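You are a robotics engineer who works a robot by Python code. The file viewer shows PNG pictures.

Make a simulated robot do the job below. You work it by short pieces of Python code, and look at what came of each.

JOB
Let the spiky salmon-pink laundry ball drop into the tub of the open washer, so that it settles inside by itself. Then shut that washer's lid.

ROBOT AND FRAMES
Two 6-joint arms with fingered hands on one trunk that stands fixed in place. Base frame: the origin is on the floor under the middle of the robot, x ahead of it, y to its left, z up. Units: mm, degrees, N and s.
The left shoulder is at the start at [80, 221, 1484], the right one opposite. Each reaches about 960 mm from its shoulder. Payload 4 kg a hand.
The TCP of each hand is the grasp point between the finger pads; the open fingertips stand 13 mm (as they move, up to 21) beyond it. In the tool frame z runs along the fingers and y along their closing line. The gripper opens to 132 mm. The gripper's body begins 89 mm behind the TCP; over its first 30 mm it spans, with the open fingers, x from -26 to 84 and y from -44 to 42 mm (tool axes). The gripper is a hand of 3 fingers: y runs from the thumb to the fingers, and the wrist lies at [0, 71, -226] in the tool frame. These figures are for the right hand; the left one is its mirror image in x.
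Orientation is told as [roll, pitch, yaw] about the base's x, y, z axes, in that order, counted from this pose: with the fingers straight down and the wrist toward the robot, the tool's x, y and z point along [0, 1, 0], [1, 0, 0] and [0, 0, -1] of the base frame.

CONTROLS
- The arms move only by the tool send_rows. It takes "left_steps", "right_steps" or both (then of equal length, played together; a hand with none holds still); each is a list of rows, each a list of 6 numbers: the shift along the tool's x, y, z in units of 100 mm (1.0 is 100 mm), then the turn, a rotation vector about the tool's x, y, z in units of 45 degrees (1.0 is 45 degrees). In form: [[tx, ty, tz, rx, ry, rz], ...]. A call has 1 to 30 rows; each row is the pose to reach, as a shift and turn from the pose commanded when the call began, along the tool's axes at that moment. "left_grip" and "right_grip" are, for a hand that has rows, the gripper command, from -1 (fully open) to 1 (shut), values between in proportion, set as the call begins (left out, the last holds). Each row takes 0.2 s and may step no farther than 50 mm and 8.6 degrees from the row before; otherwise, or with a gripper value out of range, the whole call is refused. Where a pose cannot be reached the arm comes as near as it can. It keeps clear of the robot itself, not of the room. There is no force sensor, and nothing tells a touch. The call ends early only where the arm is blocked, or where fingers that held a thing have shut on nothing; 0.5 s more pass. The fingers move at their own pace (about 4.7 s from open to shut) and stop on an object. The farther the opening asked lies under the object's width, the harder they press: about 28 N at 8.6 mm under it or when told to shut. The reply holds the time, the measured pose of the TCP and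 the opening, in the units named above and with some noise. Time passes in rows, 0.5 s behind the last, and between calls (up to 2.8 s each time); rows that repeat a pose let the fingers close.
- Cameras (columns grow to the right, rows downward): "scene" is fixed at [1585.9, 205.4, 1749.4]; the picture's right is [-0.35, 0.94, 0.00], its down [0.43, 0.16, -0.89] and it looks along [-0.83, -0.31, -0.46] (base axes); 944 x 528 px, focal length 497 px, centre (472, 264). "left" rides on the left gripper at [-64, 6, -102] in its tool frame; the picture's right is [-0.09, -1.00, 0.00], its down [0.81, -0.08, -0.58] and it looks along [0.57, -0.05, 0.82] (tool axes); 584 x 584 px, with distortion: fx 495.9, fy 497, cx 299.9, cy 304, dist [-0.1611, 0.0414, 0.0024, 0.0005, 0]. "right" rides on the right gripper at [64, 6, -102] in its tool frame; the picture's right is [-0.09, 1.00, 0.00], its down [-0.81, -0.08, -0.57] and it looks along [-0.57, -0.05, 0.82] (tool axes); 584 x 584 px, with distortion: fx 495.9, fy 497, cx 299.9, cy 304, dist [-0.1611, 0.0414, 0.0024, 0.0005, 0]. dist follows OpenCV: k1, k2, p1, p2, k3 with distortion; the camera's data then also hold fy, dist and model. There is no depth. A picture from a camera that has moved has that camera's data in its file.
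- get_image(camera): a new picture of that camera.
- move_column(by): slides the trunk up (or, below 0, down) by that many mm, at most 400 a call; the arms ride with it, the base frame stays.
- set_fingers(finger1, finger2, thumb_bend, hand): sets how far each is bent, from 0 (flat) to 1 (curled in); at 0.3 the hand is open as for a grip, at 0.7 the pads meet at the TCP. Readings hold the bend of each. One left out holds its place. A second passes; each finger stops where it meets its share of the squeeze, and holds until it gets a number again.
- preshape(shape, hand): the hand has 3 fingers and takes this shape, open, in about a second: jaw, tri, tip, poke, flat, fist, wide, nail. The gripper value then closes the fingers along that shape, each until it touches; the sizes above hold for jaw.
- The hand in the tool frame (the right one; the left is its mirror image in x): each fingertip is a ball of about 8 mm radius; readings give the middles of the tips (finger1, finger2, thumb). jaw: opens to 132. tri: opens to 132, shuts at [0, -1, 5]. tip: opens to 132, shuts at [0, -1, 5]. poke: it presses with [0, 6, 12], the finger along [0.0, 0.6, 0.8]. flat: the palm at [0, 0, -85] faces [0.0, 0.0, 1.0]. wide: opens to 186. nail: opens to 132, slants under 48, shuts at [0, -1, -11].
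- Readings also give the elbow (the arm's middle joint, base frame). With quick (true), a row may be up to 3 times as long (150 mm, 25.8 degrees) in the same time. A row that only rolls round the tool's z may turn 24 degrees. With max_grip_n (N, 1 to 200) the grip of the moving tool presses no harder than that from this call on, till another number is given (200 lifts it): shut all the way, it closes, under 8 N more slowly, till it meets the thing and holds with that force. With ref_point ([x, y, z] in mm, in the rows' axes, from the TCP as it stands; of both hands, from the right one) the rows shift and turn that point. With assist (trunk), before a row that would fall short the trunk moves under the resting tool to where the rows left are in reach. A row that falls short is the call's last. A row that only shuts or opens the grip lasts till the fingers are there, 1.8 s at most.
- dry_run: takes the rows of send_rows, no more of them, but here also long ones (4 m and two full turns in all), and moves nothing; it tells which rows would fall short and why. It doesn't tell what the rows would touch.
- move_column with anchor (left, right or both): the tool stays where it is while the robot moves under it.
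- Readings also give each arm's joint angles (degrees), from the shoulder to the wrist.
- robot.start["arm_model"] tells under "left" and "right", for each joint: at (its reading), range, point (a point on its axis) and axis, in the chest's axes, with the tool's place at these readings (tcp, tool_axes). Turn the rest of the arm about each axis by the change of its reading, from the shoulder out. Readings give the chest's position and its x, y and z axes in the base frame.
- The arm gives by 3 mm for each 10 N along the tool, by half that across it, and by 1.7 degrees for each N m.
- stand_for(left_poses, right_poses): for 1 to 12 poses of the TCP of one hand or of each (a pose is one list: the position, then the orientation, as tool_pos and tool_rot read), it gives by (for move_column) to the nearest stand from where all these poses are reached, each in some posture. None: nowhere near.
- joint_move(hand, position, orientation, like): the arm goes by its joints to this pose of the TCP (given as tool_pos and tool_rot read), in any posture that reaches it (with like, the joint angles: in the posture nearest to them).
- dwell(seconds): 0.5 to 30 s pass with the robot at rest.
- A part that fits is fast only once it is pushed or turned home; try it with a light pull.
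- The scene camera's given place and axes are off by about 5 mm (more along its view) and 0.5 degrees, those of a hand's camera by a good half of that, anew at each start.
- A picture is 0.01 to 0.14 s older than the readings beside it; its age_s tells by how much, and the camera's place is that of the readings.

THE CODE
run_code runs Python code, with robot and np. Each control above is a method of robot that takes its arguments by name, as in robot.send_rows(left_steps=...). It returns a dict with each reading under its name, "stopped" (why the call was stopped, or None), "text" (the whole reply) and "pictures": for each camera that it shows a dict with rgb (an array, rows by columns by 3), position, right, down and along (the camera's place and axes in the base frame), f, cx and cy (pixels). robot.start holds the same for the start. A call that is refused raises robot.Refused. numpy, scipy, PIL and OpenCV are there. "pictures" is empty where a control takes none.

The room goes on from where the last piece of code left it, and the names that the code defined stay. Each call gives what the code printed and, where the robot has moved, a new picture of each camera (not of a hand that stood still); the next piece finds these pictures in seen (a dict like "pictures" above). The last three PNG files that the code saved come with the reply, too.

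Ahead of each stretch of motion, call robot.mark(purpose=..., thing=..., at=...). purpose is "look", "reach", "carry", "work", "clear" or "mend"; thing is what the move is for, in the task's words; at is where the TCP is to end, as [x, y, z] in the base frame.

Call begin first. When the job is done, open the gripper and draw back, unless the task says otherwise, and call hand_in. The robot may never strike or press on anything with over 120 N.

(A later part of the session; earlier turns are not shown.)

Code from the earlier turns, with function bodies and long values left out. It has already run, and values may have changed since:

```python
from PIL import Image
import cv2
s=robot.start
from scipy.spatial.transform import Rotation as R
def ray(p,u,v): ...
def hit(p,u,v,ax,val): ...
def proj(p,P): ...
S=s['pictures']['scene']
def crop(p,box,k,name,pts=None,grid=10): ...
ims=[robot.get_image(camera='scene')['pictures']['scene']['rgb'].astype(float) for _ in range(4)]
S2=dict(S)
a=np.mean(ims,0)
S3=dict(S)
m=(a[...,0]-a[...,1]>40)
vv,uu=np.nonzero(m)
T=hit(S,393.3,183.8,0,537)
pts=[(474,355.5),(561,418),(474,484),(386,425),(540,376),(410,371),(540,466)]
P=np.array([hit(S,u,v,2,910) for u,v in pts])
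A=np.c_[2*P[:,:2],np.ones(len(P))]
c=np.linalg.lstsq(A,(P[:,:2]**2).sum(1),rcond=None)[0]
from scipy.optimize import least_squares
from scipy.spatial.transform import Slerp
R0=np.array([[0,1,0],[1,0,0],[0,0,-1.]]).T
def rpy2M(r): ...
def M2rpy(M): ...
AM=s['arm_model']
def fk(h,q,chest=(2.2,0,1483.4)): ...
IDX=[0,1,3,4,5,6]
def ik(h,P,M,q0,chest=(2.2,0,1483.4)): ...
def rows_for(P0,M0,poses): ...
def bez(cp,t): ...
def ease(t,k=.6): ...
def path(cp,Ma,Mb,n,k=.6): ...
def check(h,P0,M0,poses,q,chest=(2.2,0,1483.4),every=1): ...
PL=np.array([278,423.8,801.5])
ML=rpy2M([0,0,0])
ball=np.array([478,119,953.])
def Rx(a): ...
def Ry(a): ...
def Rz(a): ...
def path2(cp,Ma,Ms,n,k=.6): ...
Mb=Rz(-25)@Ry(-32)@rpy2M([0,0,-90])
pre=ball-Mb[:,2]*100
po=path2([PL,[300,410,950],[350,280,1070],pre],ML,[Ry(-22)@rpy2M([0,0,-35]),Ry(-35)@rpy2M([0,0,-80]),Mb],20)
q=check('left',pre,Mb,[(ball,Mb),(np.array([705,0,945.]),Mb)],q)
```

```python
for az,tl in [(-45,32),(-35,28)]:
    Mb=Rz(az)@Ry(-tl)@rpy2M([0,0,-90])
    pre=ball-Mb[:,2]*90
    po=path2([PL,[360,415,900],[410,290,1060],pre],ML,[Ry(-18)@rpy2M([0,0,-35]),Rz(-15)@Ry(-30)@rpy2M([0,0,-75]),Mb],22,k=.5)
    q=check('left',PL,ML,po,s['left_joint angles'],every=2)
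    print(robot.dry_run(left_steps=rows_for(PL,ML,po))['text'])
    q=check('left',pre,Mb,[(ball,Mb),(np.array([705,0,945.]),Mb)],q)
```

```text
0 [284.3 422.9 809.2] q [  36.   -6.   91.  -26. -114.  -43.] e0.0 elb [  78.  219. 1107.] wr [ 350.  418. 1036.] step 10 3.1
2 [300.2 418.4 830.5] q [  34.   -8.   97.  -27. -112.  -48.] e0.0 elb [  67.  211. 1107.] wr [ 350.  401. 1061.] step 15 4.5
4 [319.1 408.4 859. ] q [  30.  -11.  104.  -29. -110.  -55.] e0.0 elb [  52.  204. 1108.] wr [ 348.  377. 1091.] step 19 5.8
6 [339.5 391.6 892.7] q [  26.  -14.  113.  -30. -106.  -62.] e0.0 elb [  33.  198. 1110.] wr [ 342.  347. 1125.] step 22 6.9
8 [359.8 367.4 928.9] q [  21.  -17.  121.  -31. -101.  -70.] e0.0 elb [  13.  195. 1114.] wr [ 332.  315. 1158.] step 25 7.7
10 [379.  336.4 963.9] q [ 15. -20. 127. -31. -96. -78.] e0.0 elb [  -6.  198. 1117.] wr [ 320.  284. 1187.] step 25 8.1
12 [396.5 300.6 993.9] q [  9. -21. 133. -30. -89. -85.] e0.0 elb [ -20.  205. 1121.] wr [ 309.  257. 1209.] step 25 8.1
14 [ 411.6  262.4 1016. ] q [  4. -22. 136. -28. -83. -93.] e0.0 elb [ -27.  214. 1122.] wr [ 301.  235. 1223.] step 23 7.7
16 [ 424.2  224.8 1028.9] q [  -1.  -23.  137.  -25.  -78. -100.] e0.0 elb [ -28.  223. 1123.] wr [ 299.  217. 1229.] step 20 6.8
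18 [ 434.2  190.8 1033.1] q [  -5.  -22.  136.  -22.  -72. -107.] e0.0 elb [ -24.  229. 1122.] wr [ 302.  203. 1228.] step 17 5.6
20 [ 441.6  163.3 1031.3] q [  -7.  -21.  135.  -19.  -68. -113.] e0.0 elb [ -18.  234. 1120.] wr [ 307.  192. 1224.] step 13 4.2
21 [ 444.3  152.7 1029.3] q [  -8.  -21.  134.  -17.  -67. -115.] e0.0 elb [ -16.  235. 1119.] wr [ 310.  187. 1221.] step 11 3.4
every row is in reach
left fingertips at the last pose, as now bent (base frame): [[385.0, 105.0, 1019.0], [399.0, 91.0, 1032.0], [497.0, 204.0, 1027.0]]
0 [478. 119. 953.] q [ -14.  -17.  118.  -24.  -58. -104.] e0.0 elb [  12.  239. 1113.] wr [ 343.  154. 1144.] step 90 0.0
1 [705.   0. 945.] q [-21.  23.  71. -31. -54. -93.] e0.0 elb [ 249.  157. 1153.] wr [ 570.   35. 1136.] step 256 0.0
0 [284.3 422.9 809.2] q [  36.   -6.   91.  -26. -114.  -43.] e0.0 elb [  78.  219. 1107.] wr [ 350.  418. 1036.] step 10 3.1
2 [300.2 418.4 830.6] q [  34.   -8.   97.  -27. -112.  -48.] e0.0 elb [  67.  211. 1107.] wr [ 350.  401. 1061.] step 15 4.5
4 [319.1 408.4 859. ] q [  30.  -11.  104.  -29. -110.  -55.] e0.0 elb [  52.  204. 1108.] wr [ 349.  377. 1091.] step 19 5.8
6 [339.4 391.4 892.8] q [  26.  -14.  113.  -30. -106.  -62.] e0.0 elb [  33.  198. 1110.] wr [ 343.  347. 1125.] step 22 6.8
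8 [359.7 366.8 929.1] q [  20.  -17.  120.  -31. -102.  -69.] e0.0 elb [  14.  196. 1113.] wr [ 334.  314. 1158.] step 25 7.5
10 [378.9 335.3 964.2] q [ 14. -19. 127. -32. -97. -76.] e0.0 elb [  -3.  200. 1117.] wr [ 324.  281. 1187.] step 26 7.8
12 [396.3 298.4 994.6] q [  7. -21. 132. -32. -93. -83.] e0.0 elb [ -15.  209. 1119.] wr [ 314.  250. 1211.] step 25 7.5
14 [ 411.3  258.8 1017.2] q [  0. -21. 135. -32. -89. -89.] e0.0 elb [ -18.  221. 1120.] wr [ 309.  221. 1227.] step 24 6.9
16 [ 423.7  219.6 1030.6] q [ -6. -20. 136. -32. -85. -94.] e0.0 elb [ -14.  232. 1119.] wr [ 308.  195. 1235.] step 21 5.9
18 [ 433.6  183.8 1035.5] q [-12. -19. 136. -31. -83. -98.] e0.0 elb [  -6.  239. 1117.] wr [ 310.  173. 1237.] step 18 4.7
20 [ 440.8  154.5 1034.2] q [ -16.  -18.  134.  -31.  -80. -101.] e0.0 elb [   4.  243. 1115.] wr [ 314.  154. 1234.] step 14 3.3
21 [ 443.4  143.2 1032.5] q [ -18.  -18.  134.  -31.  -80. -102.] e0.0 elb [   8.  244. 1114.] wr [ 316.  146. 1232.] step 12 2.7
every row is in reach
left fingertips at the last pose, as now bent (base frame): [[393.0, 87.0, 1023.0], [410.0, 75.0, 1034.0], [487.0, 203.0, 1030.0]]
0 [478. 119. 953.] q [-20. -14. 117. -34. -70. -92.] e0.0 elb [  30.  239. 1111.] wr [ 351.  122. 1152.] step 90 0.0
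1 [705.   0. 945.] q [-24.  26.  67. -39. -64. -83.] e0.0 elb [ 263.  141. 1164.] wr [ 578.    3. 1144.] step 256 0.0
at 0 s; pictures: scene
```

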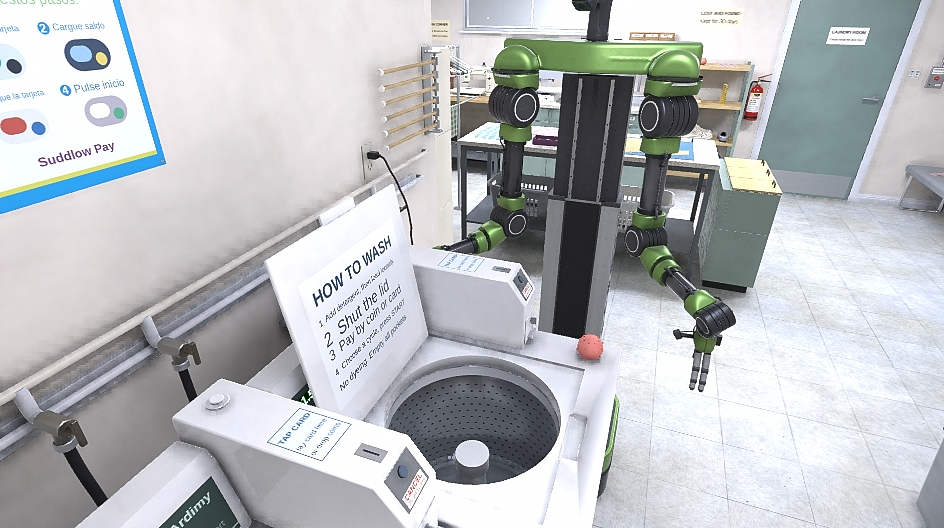

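```python
cmd={'left':(PL,ML),'right':(np.array([278,-424,801.8]),rpy2M([0,0,0]))}
last=s
def go(h,poses,grip=None,**kw):
    global last
    P0,M0=cmd[h]
    a={h+'_steps':rows_for(P0,M0,poses)}
    if grip is not None: a[h+'_grip']=grip
    r=robot.send_rows(**a,**kw); last=r
    cmd[h]=(np.array(poses[-1][0],float),poses[-1][1])
    print('stopped',r['stopped'],'t',r['time_s'],'cmd',cmd[h][0],M2rpy(cmd[h][1]))
    print({k:v for k,v in r.items() if k.startswith(h) or k.startswith('chest p')})
    return r
robot.mark(purpose='reach',thing='spiky salmon-pink laundry ball',at=[478,119,953])
r=go('left',po,grip=-1)
```

```text
stopped None t 5.8 cmd [ 443.4  143.2 1032.5] [  28.    0. -125.]
{'left_tool_pos': [441.1, 143.8, 1033.4], 'left_tool_rot': [27.9, 0.2, -124.8], 'left_gripper_width': 131.8, 'left_shape': 'jaw', 'left_bend': [0.3, 0.3, 0.3], 'left_fingertips': [[-11.6, 73.5, 5.2], [11.3, 73.5, 4.9], [-0.1, -74.6, 3.1]], 'left_joint angles': [-18.0, -17.9, 0.0, 134.2, -31.4, -79.9, -101.2], 'left_elbow': [5.8, 243.7, 1112.6], "left joints allow a turn about the tool's z of": [50.0, -50.0], 'chest position': [0.9, -0.5, 1484.3]}
at 6 s; pictures: scene, left
```

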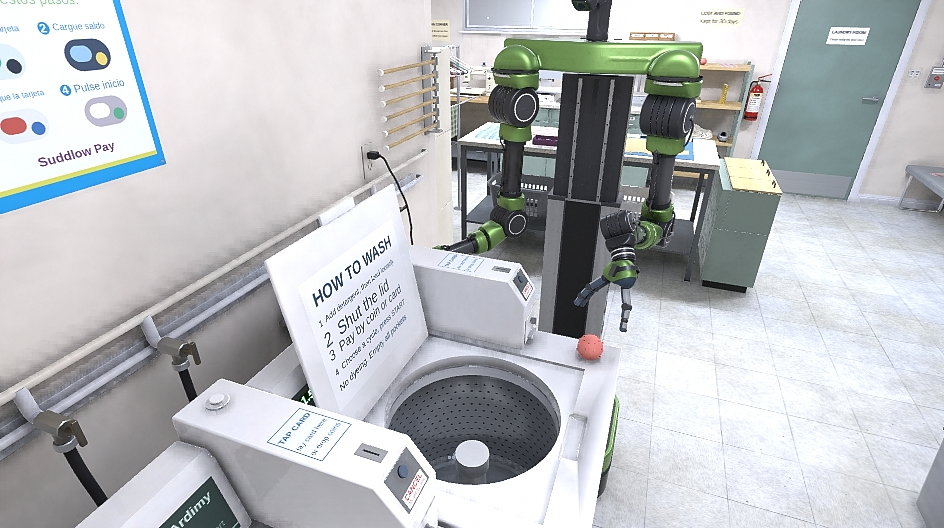

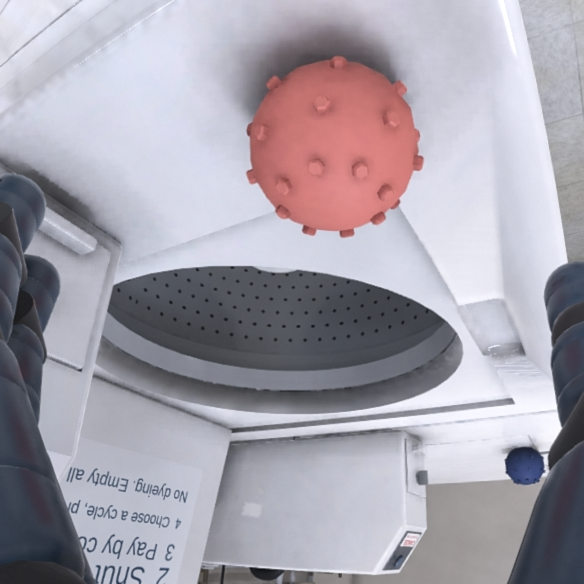

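```python
L1=seen['left']
def tri(*obs):
    A=np.zeros((3,3));b=np.zeros(3);rs=[]
    for ob in obs:
        o,d=ray(*ob) if len(ob)==3 else ob
        N=np.eye(3)-np.outer(d,d);A+=N;b+=N@o;rs.append((o,N))
    P=np.linalg.solve(A,b);return P,np.array([np.linalg.norm(N@(P-o)) for o,N in rs])
a=L1['rgb'].astype(float);m=((a[...,0]-a[...,1])>30).astype(np.uint8)
m=cv2.morphologyEx(m,cv2.MORPH_OPEN,cv2.getStructuringElement(cv2.MORPH_ELLIPSE,(61,61)))
c=max(cv2.findContours(m,cv2.RETR_EXTERNAL,cv2.CHAIN_APPROX_NONE)[0],key=len)[:,0]
D=np.array([ray(L1,*p)[1] for p in c]);w=np.linalg.lstsq(D,np.ones(len(D)),rcond=None)[0];ang=np.arccos(1/np.linalg.norm(w));w/=np.linalg.norm(w)
P,e=tri((L1['position'],w),(S,589.9,346.5));dist=(P-L1['position'])@w
print(P,e,'on hand ray',L1['position']+w*dist,'r',dist*np.sin(ang))
zt=(L1['position']+w*dist)[2]-dist*np.sin(ang);print('top',zt)
crop(L1,(380,230,584,450),6,'a.png',grid=20);crop(L1,(40,340,300,584),5,'b.png',grid=20)
```

```text
[479.4 125.5 952.9] [6.8 6.8] on hand ray [480.4 131.9 950.8] r 33.00630806295743
top 917.7951737011124
at 6 s; pictures: a.png, b.png
```

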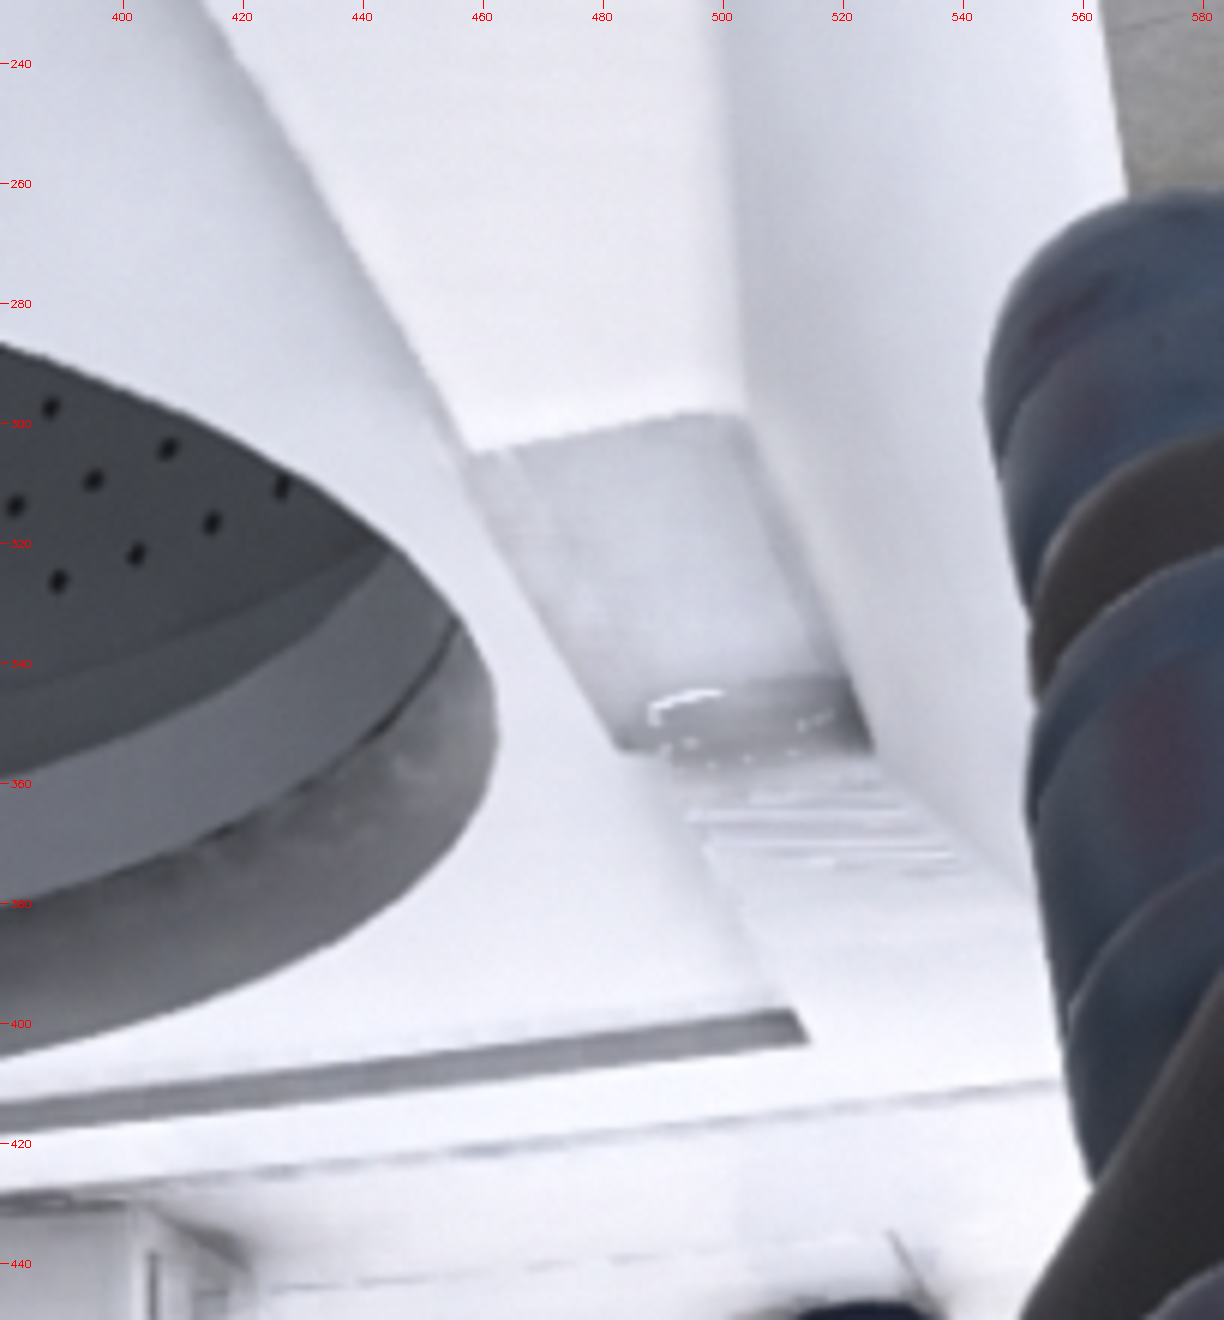

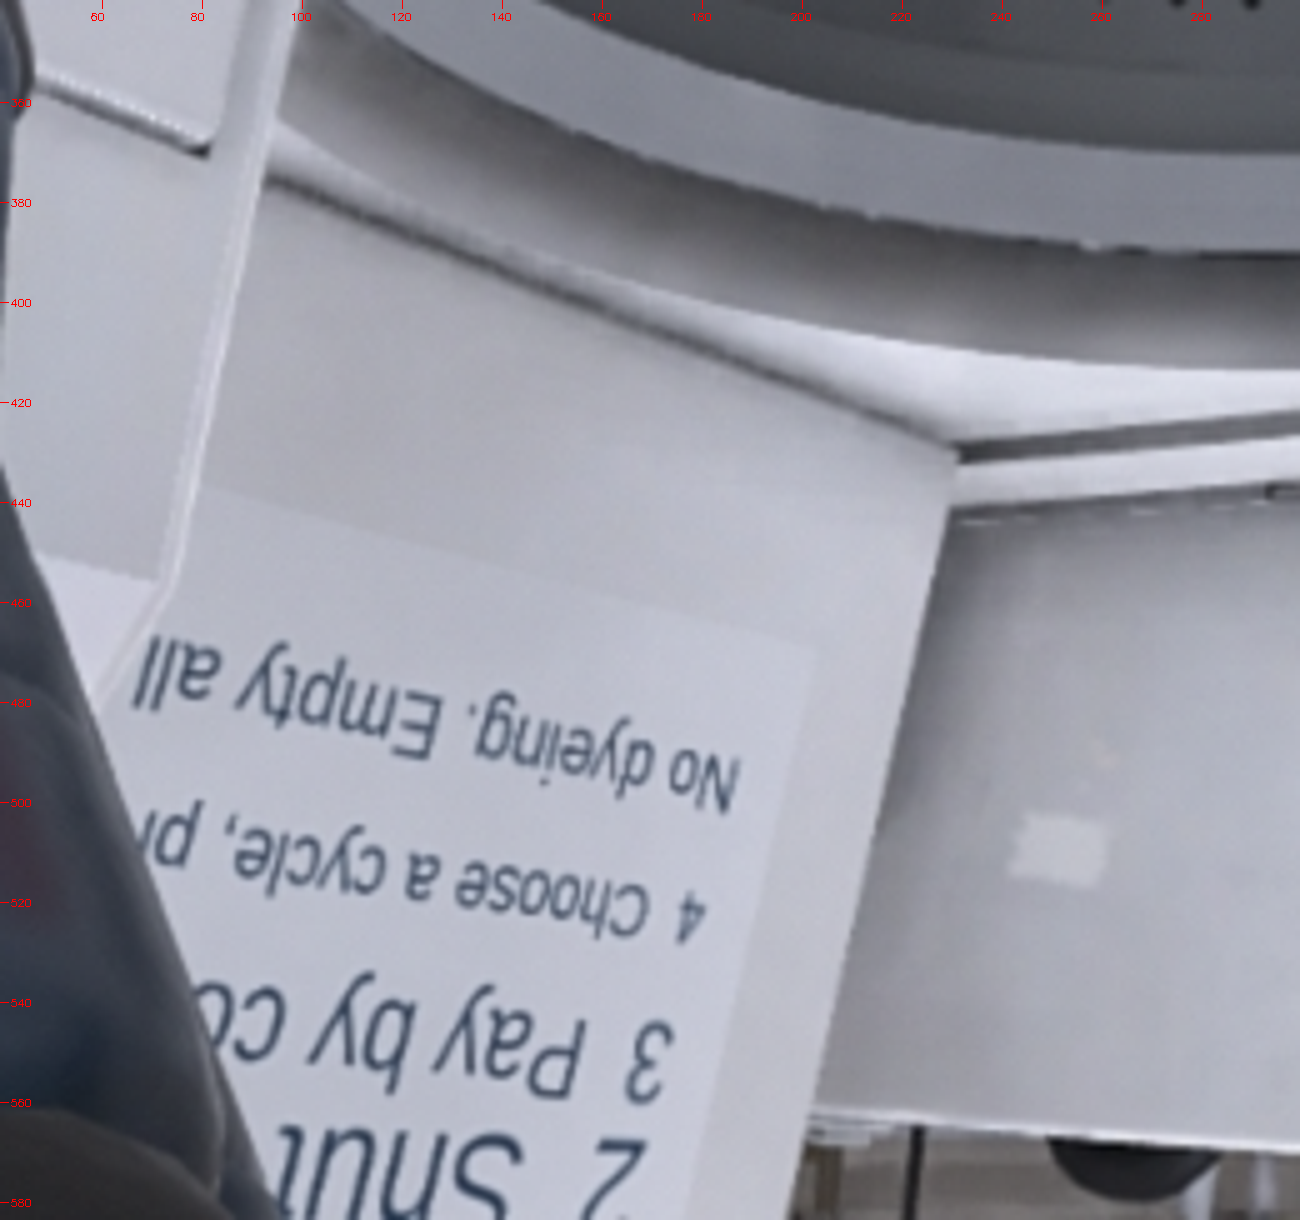

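```python
r1=r;Sc1=seen['scene']
def tips(r,h): return np.array(r[h+'_tool_pos'])+np.array(r[h+'_fingertips'])@rpy2M(r[h+'_tool_rot']).T
print(proj(S,tips(r1,'left')),proj(S,tips(s,'left')),proj(L1,tips(r1,'left')))
crop(Sc1,(560,240,660,370),9,'a.png',pts=proj(S,tips(r1,'left')))
crop(S2,(660,300,740,400),9,'b.png',pts=proj(S,tips(s,'left')))
def circ(p,C,rad):
    d=C-p['position'];L=np.linalg.norm(d);d/=L;u=np.cross(d,[0,0,1]);u/=np.linalg.norm(u);v=np.cross(d,u)
    return proj(p,[C+rad*(u*np.cos(t)+v*np.sin(t)) for t in np.linspace(0,6.28,24)])
crop(L1,(0,0,584,584),2,'c.png',pts=np.vstack([circ(L1,t,8) for t in tips(r1,'left')]),grid=50)
```

```text
[[586.  306.1]
 [581.2 304.9]
 [627.1 330.6]] [[696.  389.4]
 [704.8 391.3]
 [699.3 358.8]] [[  7.9 202.2]
 [ 25.7 281.1]
 [577.2 292.4]]
at 6 s; pictures: a.png, b.png, c.png
```

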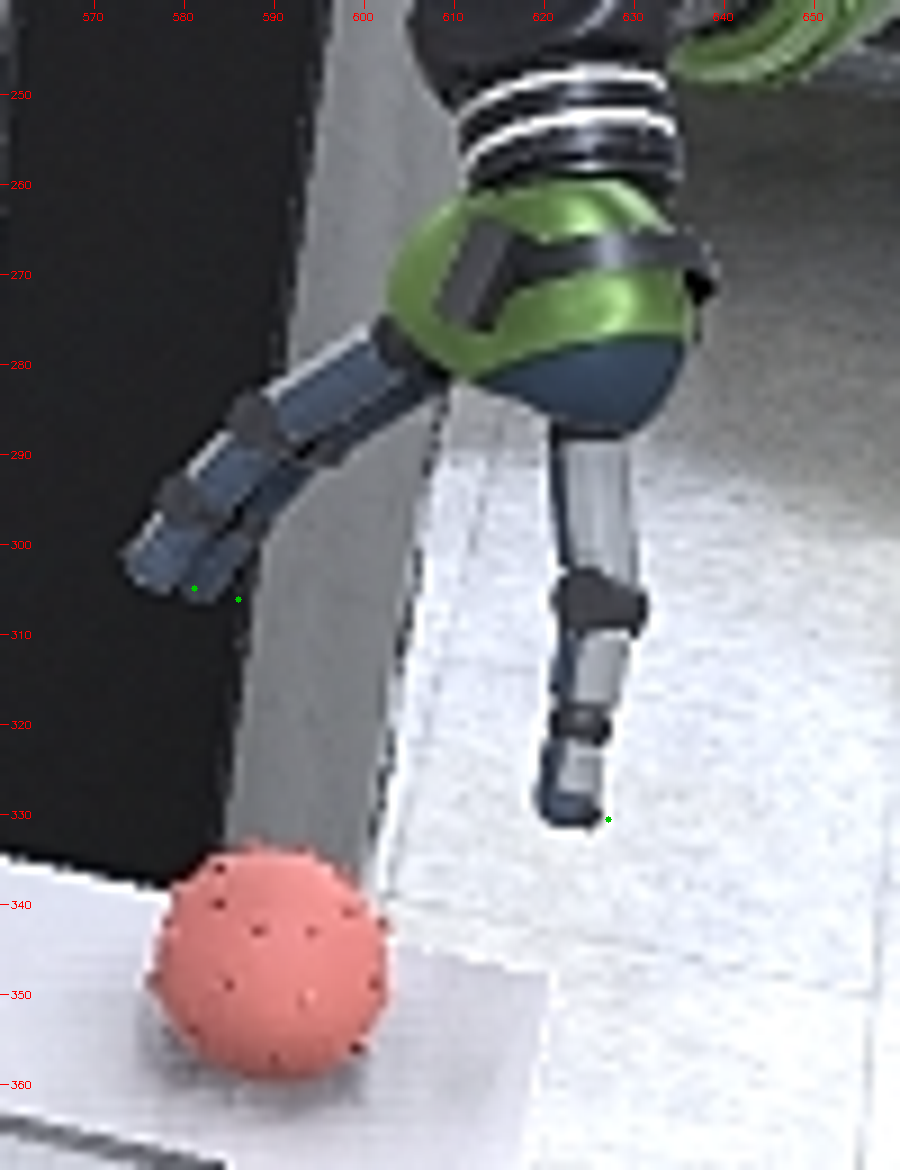

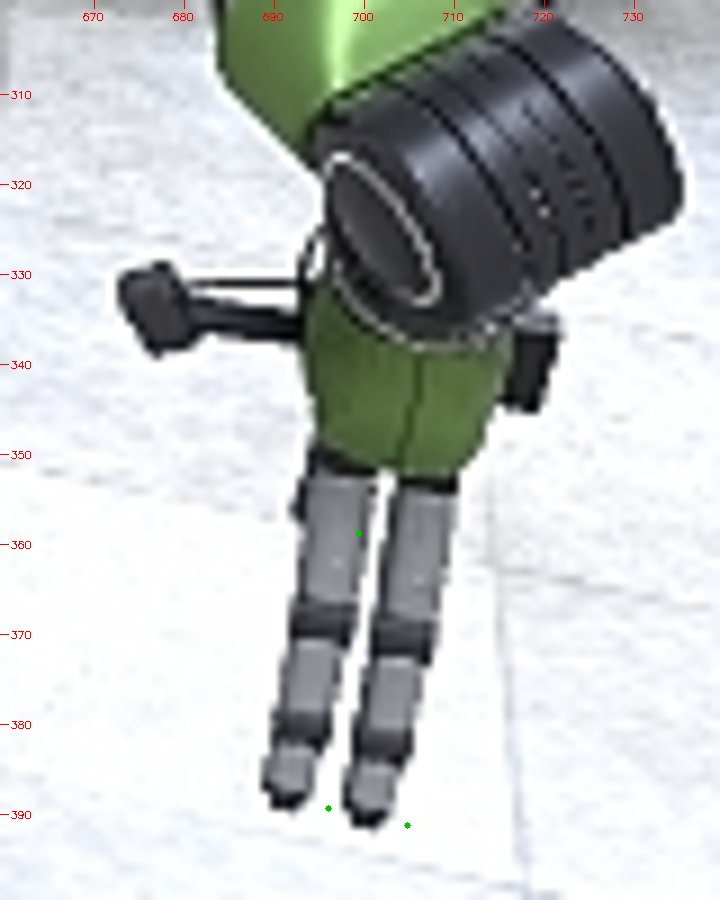

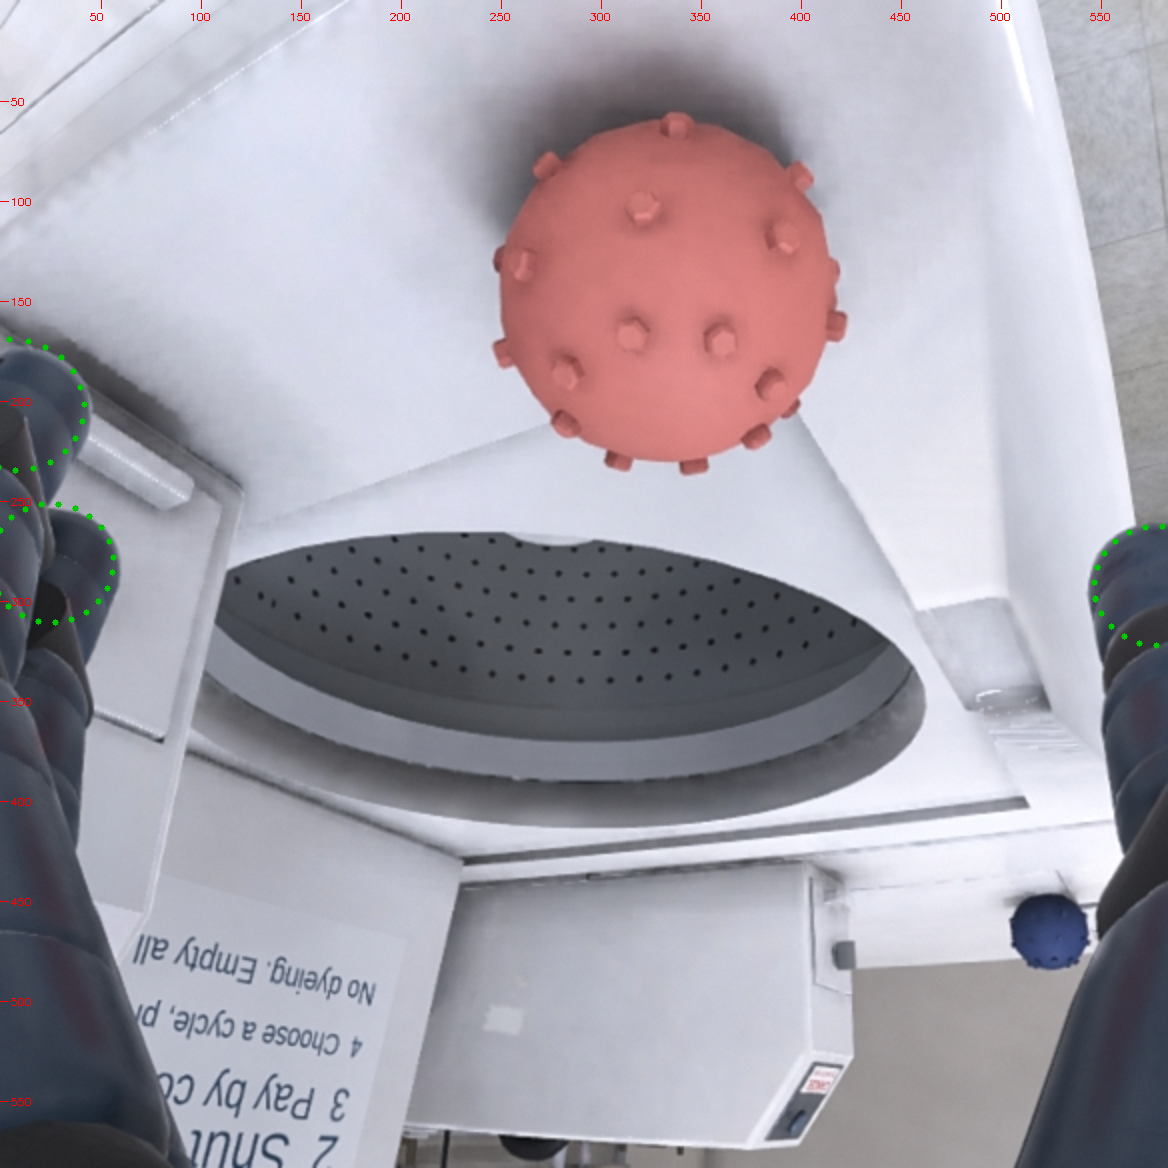

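```python
calP=np.vstack([tips(r1,'left'),tips(s,'left')[:2]]);calU=np.array([(582,303.2),(577,302),(622.8,328),(691.8,386.3),(700.4,388.3)])
def adj(p,x):
    o=dict(p);Q=R.from_rotvec(np.radians(x[:3])).as_matrix()
    for k in('right','down','along'):o[k]=Q@p[k]
    o['position']=p['position']+x[3:6];return o
f=least_squares(lambda x:np.r_[(proj(adj(S,x),calP)-calU).ravel()/.6,x[:3]/.4,x[3:]/4],np.zeros(6));print(f.x*10,f.fun)
SC=adj(S2,f.x)
P,e=tri((L1['position'],w),(SC,589.9,346.5));dist=(P-L1['position'])@w
print(P,e,'r',dist*np.sin(ang),'top',P[2]-dist*np.sin(ang))
print('recess far front',tri((SC,543,523.7),(L1,514.5,403)))
print('coin box corner',tri((SC,523.8,306),(L1,74,457)))
print('pocket far',tri((SC,577.5,460.3),(L1,525.5,355.5)))
```

```text
[  2.   -1.8  -3.  -10.8  25.2 -15.9] [ 0.1  0.4  0.4  0.4  0.3 -0.4 -0.4 -0.  -0.1 -0.2  0.5 -0.5 -0.8 -0.3
  0.6 -0.4]
[480.9 131.  950.3] [0.6 0.6] r 33.16336223056329 top 917.1453698281339
recess far front (array([998.3, 128.2, 920.4]), array([0.3, 0.3]))
coin box corner (array([ 519.3,  -44. , 1058. ]), array([2., 2.]))
pocket far (array([834.7, 162.2, 919.4]), array([0.4, 0.4]))
at 6 s; pictures: none, as the robot has not moved
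```

```python
ball=np.array([481,131.3,951.])
cmd['left']=(np.array([441.7,143.6,1033.1]),Mb)
G=ball+Mb[:,2]*3
r=go('left',path([cmd['left'][0],G-Mb[:,2]*45,G],Mb,Mb,7),grip=-0.35)
r=go('left',[(G,Mb)],grip=1,max_grip_n=15)
```

```text
stopped None t 7.6 cmd [482.2 130.5 948.4] [  28.    0. -125.]
{'left_tool_pos': [481.7, 128.2, 948.5], 'left_tool_rot': [27.9, 0.2, -124.8], 'left_gripper_width': 88.3, 'left_shape': 'jaw', 'left_bend': [0.43, 0.43, 0.43], 'left_fingertips': [[-12.0, 53.2, 4.6], [11.3, 52.5, 5.2], [-0.5, -54.1, 4.2]], 'left_joint angles': [-18.2, -14.1, 0.0, 116.7, -33.6, -68.4, -93.4], 'left_elbow': [29.2, 238.0, 1112.8], "left joints allow a turn about the tool's z of": [50.0, -70.0], 'chest position': [1.4, -0.6, 1484.3]}
stopped None t 9.4 cmd [482.2 130.5 948.4] [  28.    0. -125.]
{'left_tool_pos': [481.5, 128.3, 948.4], 'left_tool_rot': [27.9, 0.2, -124.8], 'left_gripper_width': 58.4, 'left_shape': 'jaw', 'left_bend': [0.51, 0.52, 0.52], 'left_fingertips': [[-12.1, 39.1, 4.8], [11.4, 38.1, 4.7], [0.1, -37.2, 3.7]], 'left_joint angles': [-18.2, -14.1, 0.0, 116.7, -33.6, -68.4, -93.4], 'left_elbow': [29.2, 238.0, 1112.8], "left joints allow a turn about the tool's z of": [50.0, -70.0], 'chest position': [1.3, -0.5, 1484.3]}
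at 9 s; pictures: scene, left
```

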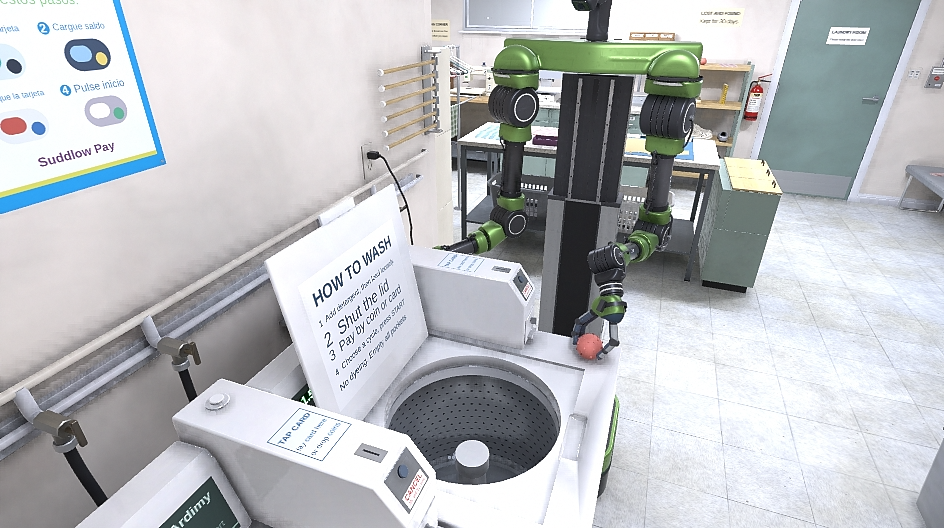

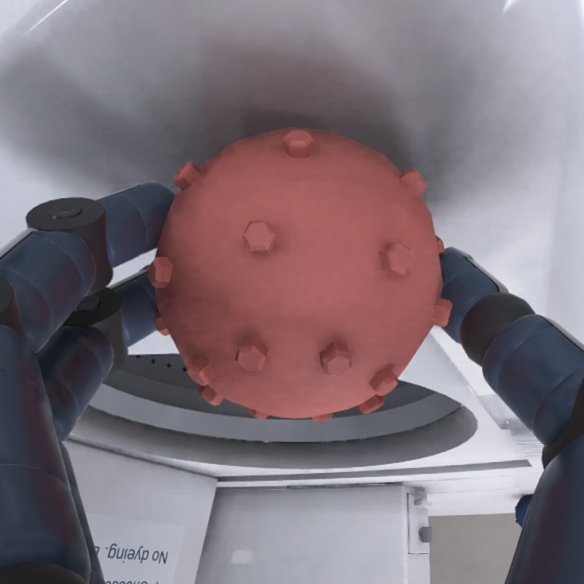

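```python
L2=seen['left']
pts=[(474,355.3),(560.5,421),(474,484.5),(540,385),(410,370.5),(540,464.5)]
P=np.array([hit(SC,u,v,2,910) for u,v in pts]);A=np.c_[2*P[:,:2],np.ones(len(P))];c=np.linalg.lstsq(A,(P[:,:2]**2).sum(1),rcond=None)[0];print('tub',c[:2],np.sqrt(c[2]+c[0]**2+c[1]**2))
Dp=np.r_[c[:2]+118*np.array([-.4,.917]),938]
print(Dp)
assert np.linalg.norm(Dp-[722,14,938])<20
po=path([G,G+[0,0,80],Dp+[-40,20,110],Dp],Mb,Mb,14)
d=robot.dry_run(left_steps=rows_for(*cmd['left'],po))['text'];print(d)
if d.startswith('every'):
    robot.mark(purpose='carry',thing='spiky salmon-pink laundry ball',at=[float(v) for v in Dp])
    r=go('left',po)
```

```text
tub [ 773. -101.] 206.7357239707495
[725.8   7.2 938. ]
every row is in reach
left fingertips at the last pose, as now bent (base frame): [[697.0, -21.0, 928.0], [715.0, -33.0, 940.0], [749.0, 35.0, 935.0]]
stopped None t 12.7 cmd [725.8   7.2 938. ] [  28.    0. -125.]
{'left_tool_pos': [725.0, 6.3, 937.7], 'left_tool_rot': [27.9, 0.2, -124.8], 'left_gripper_width': 58.3, 'left_shape': 'jaw', 'left_bend': [0.51, 0.52, 0.52], 'left_fingertips': [[-12.1, 39.1, 4.8], [12.0, 36.7, 5.3], [0.1, -37.2, 3.7]], 'left_joint angles': [-22.3, 29.0, 0.0, 61.4, -39.1, -60.9, -81.7], 'left_elbow': [283.0, 139.2, 1174.5], "left joints allow a turn about the tool's z of": [60.0, -280.0], 'chest position': [4.1, -0.8, 1484.5]}
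at 13 s; pictures: scene, left
```

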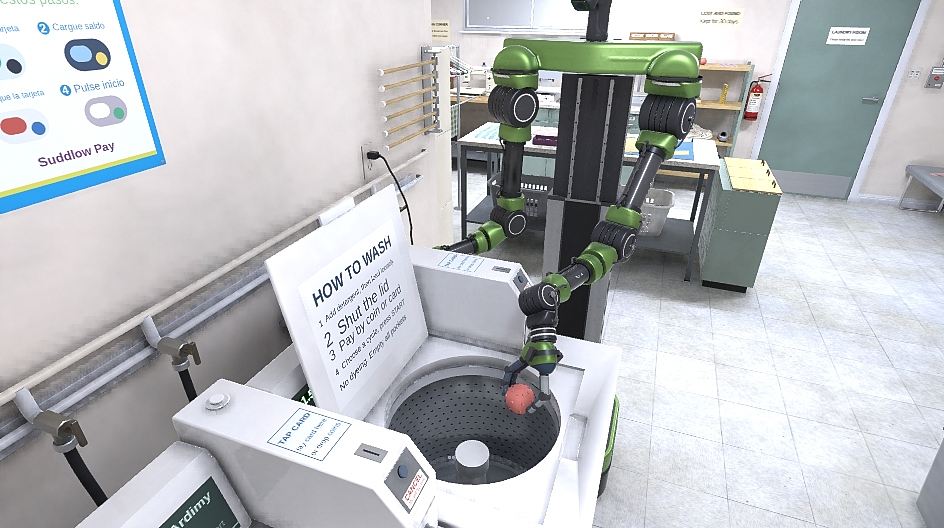

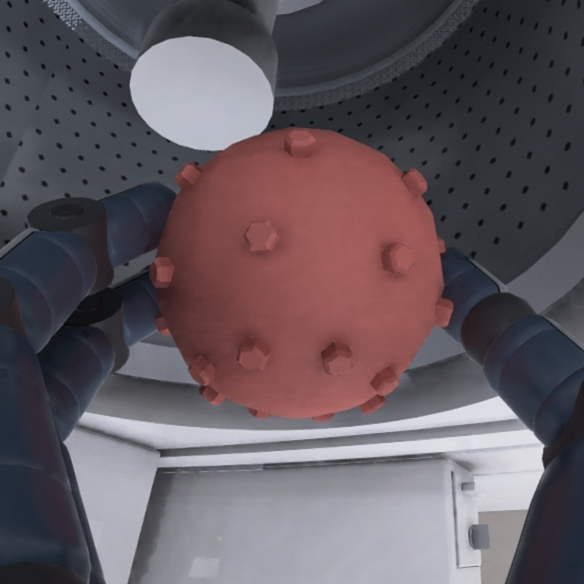

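```python
L3=seen['left']
ag,e=tri((SC,472,453),(L3,202,95));print(ag,e,np.linalg.norm((ag-Dp)[:2]))
assert 95<np.linalg.norm((ag-Dp)[:2])<140
robot.mark(purpose='clear',thing='spiky salmon-pink laundry ball',at=[float(v) for v in Dp])
r=go('left',[(Dp,Mb)],grip=-0.6)
```

```text
[767.6 -92.8 768.1] [1.5 1.5] 108.34649681697039
stopped None t 14.0 cmd [725.8   7.2 938. ] [  28.    0. -125.]
{'left_tool_pos': [724.7, 6.4, 937.9], 'left_tool_rot': [27.9, 0.2, -124.8], 'left_gripper_width': 105.3, 'left_shape': 'jaw', 'left_bend': [0.38, 0.38, 0.38], 'left_fingertips': [[-12.3, 61.4, 5.0], [11.8, 60.2, 6.0], [-0.2, -62.3, 4.4]], 'left_joint angles': [-22.3, 29.0, 0.0, 61.4, -39.1, -60.9, -81.7], 'left_elbow': [278.5, 140.4, 1174.7], "left joints allow a turn about the tool's z of": [60.0, -280.0], 'chest position': [3.8, -0.7, 1484.5]}
at 14 s; pictures: scene, left
```

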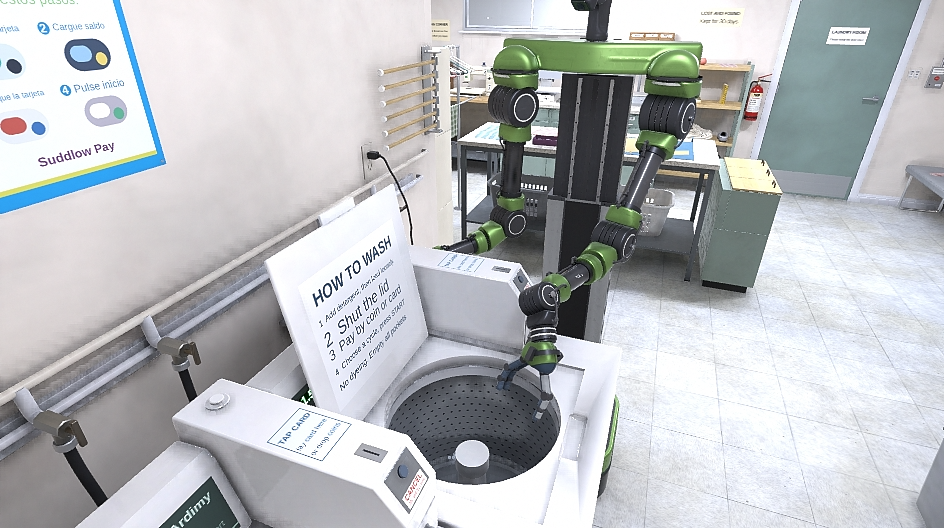

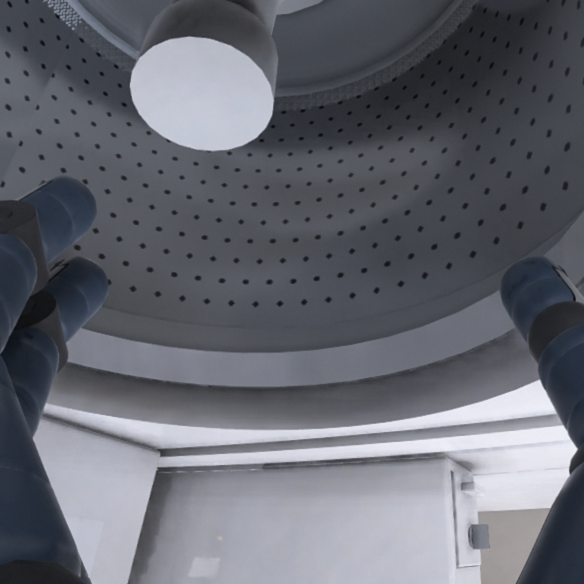

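```python
L4=robot.get_image(camera='left')['pictures']['left']
print('lid far bottom',tri((L1,231.5,430),(L2,217,477),(L4,160,450.5)))
for p,u,v in [(L1,231.5,430),(L1,197,583),(L2,217,477),(L2,194,583),(L4,160,450.5),(L4,129,583)]: print(hit(p,u,v,0,994))
print('recess near front',hit(SC,584.5,368.7,2,919), hit(SC,584.5,368.7,2,917))
print('recess near line',hit(L1,260,216,2,919),hit(L1,150,254,2,919),'front line',hit(L1,402,212,2,919),hit(L1,457,304,2,919))
for x in (541,545):
    T=hit(SC,393.3,183.8,0,x);B=hit(SC,427.7,335,0,x);print(T,B,np.linalg.norm(T-B),np.degrees(np.arctan2(T[2]-B[2],T[1]-B[1])))
    print('far top',hit(SC,266.5,260,2,T[2]))
print('far edge',hit(SC,266.5,260,0,994),hit(SC,264.3,260.3,0,994),hit(SC,293.5,345,0,994),hit(SC,314,403,0,994))
print('label corner',tri((SC,339,411),(L1,203,470)),tri((SC,337.2,371.2),(L1,178,523.5)))
print('tab',[hit(SC,u,v,0,x) for u,v,x in [(319,215.5,830),(317,215.5,830),(322.5,225,830),(352.5,196.5,708),(354.7,206,708)]])
print('pocket',[hit(SC,u,v,2,z) for u,v,z in [(573.5,413,919),(587,417,919),(569,416,910),(562,457.5,919),(577.5,460.3,919)]])
print('front',hit(SC,621,348,2,919),hit(SC,592,527,2,919))
crop(SC,(250,235,310,295),16,'a.png');crop(SC,(305,170,415,240),12,'b.png');Image.fromarray(L4['rgb']).save('c.png')
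```

```text
lid far bottom (array([1005.1, -323. ,  912.3]), array([2.5, 1.4, 1.1]))
[ 994.  -311.9  917.4]
[ 994.  -353.1 1153.9]
[ 994.  -315.   912.9]
[ 994.  -339.1 1064.7]
[ 994.  -312.6  914. ]
[ 994.  -330.4 1039.6]
recess near front [536.9 128.6 919. ] [534.4 128.4 917. ]
recess near line [538.6  54.7 919. ] [538.4 -35.2 919. ] front line [572.  129.5 919. ] [698.7 128.7 919. ]
[ 541.  -388.1 1354.1] [ 541. -313.  916.] 444.5197385841924 99.7295051371015
far top [ 987.9 -394.5 1354.1]
[ 545.  -385.9 1355.6] [ 545.  -311.   919.2] 442.81630412205845 99.7295051371015
far top [ 990.2 -392.2 1355.6]
far edge [ 994.  -388.3 1358.1] [ 994.  -393.4 1356.6] [ 994.  -366.7 1183.7] [ 994.  -344.4 1048. ]
label corner (array([ 947.8, -324.9,  990. ]), array([1.4, 1.4])) (array([ 919.6, -336.9, 1071.1]), array([1., 1.]))
tab [array([ 830. , -395.7, 1377.5]), array([ 830. , -400.5, 1376.8]), array([ 830. , -390.6, 1357.8]), array([ 708. , -396.5, 1376. ]), array([ 708. , -393.6, 1354.3])]
pocket [array([703.5, 130.1, 919. ]), array([705.3, 161.1, 919. ]), array([707.1, 121.3, 910. ]), array([838.4, 130.5, 919. ]), array([834.3, 161.8, 919. ])]
front [414.1 207.9 919. ] [972.8 211.5 919. ]
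at 17 s; pictures: a.png, b.png, c.png
```

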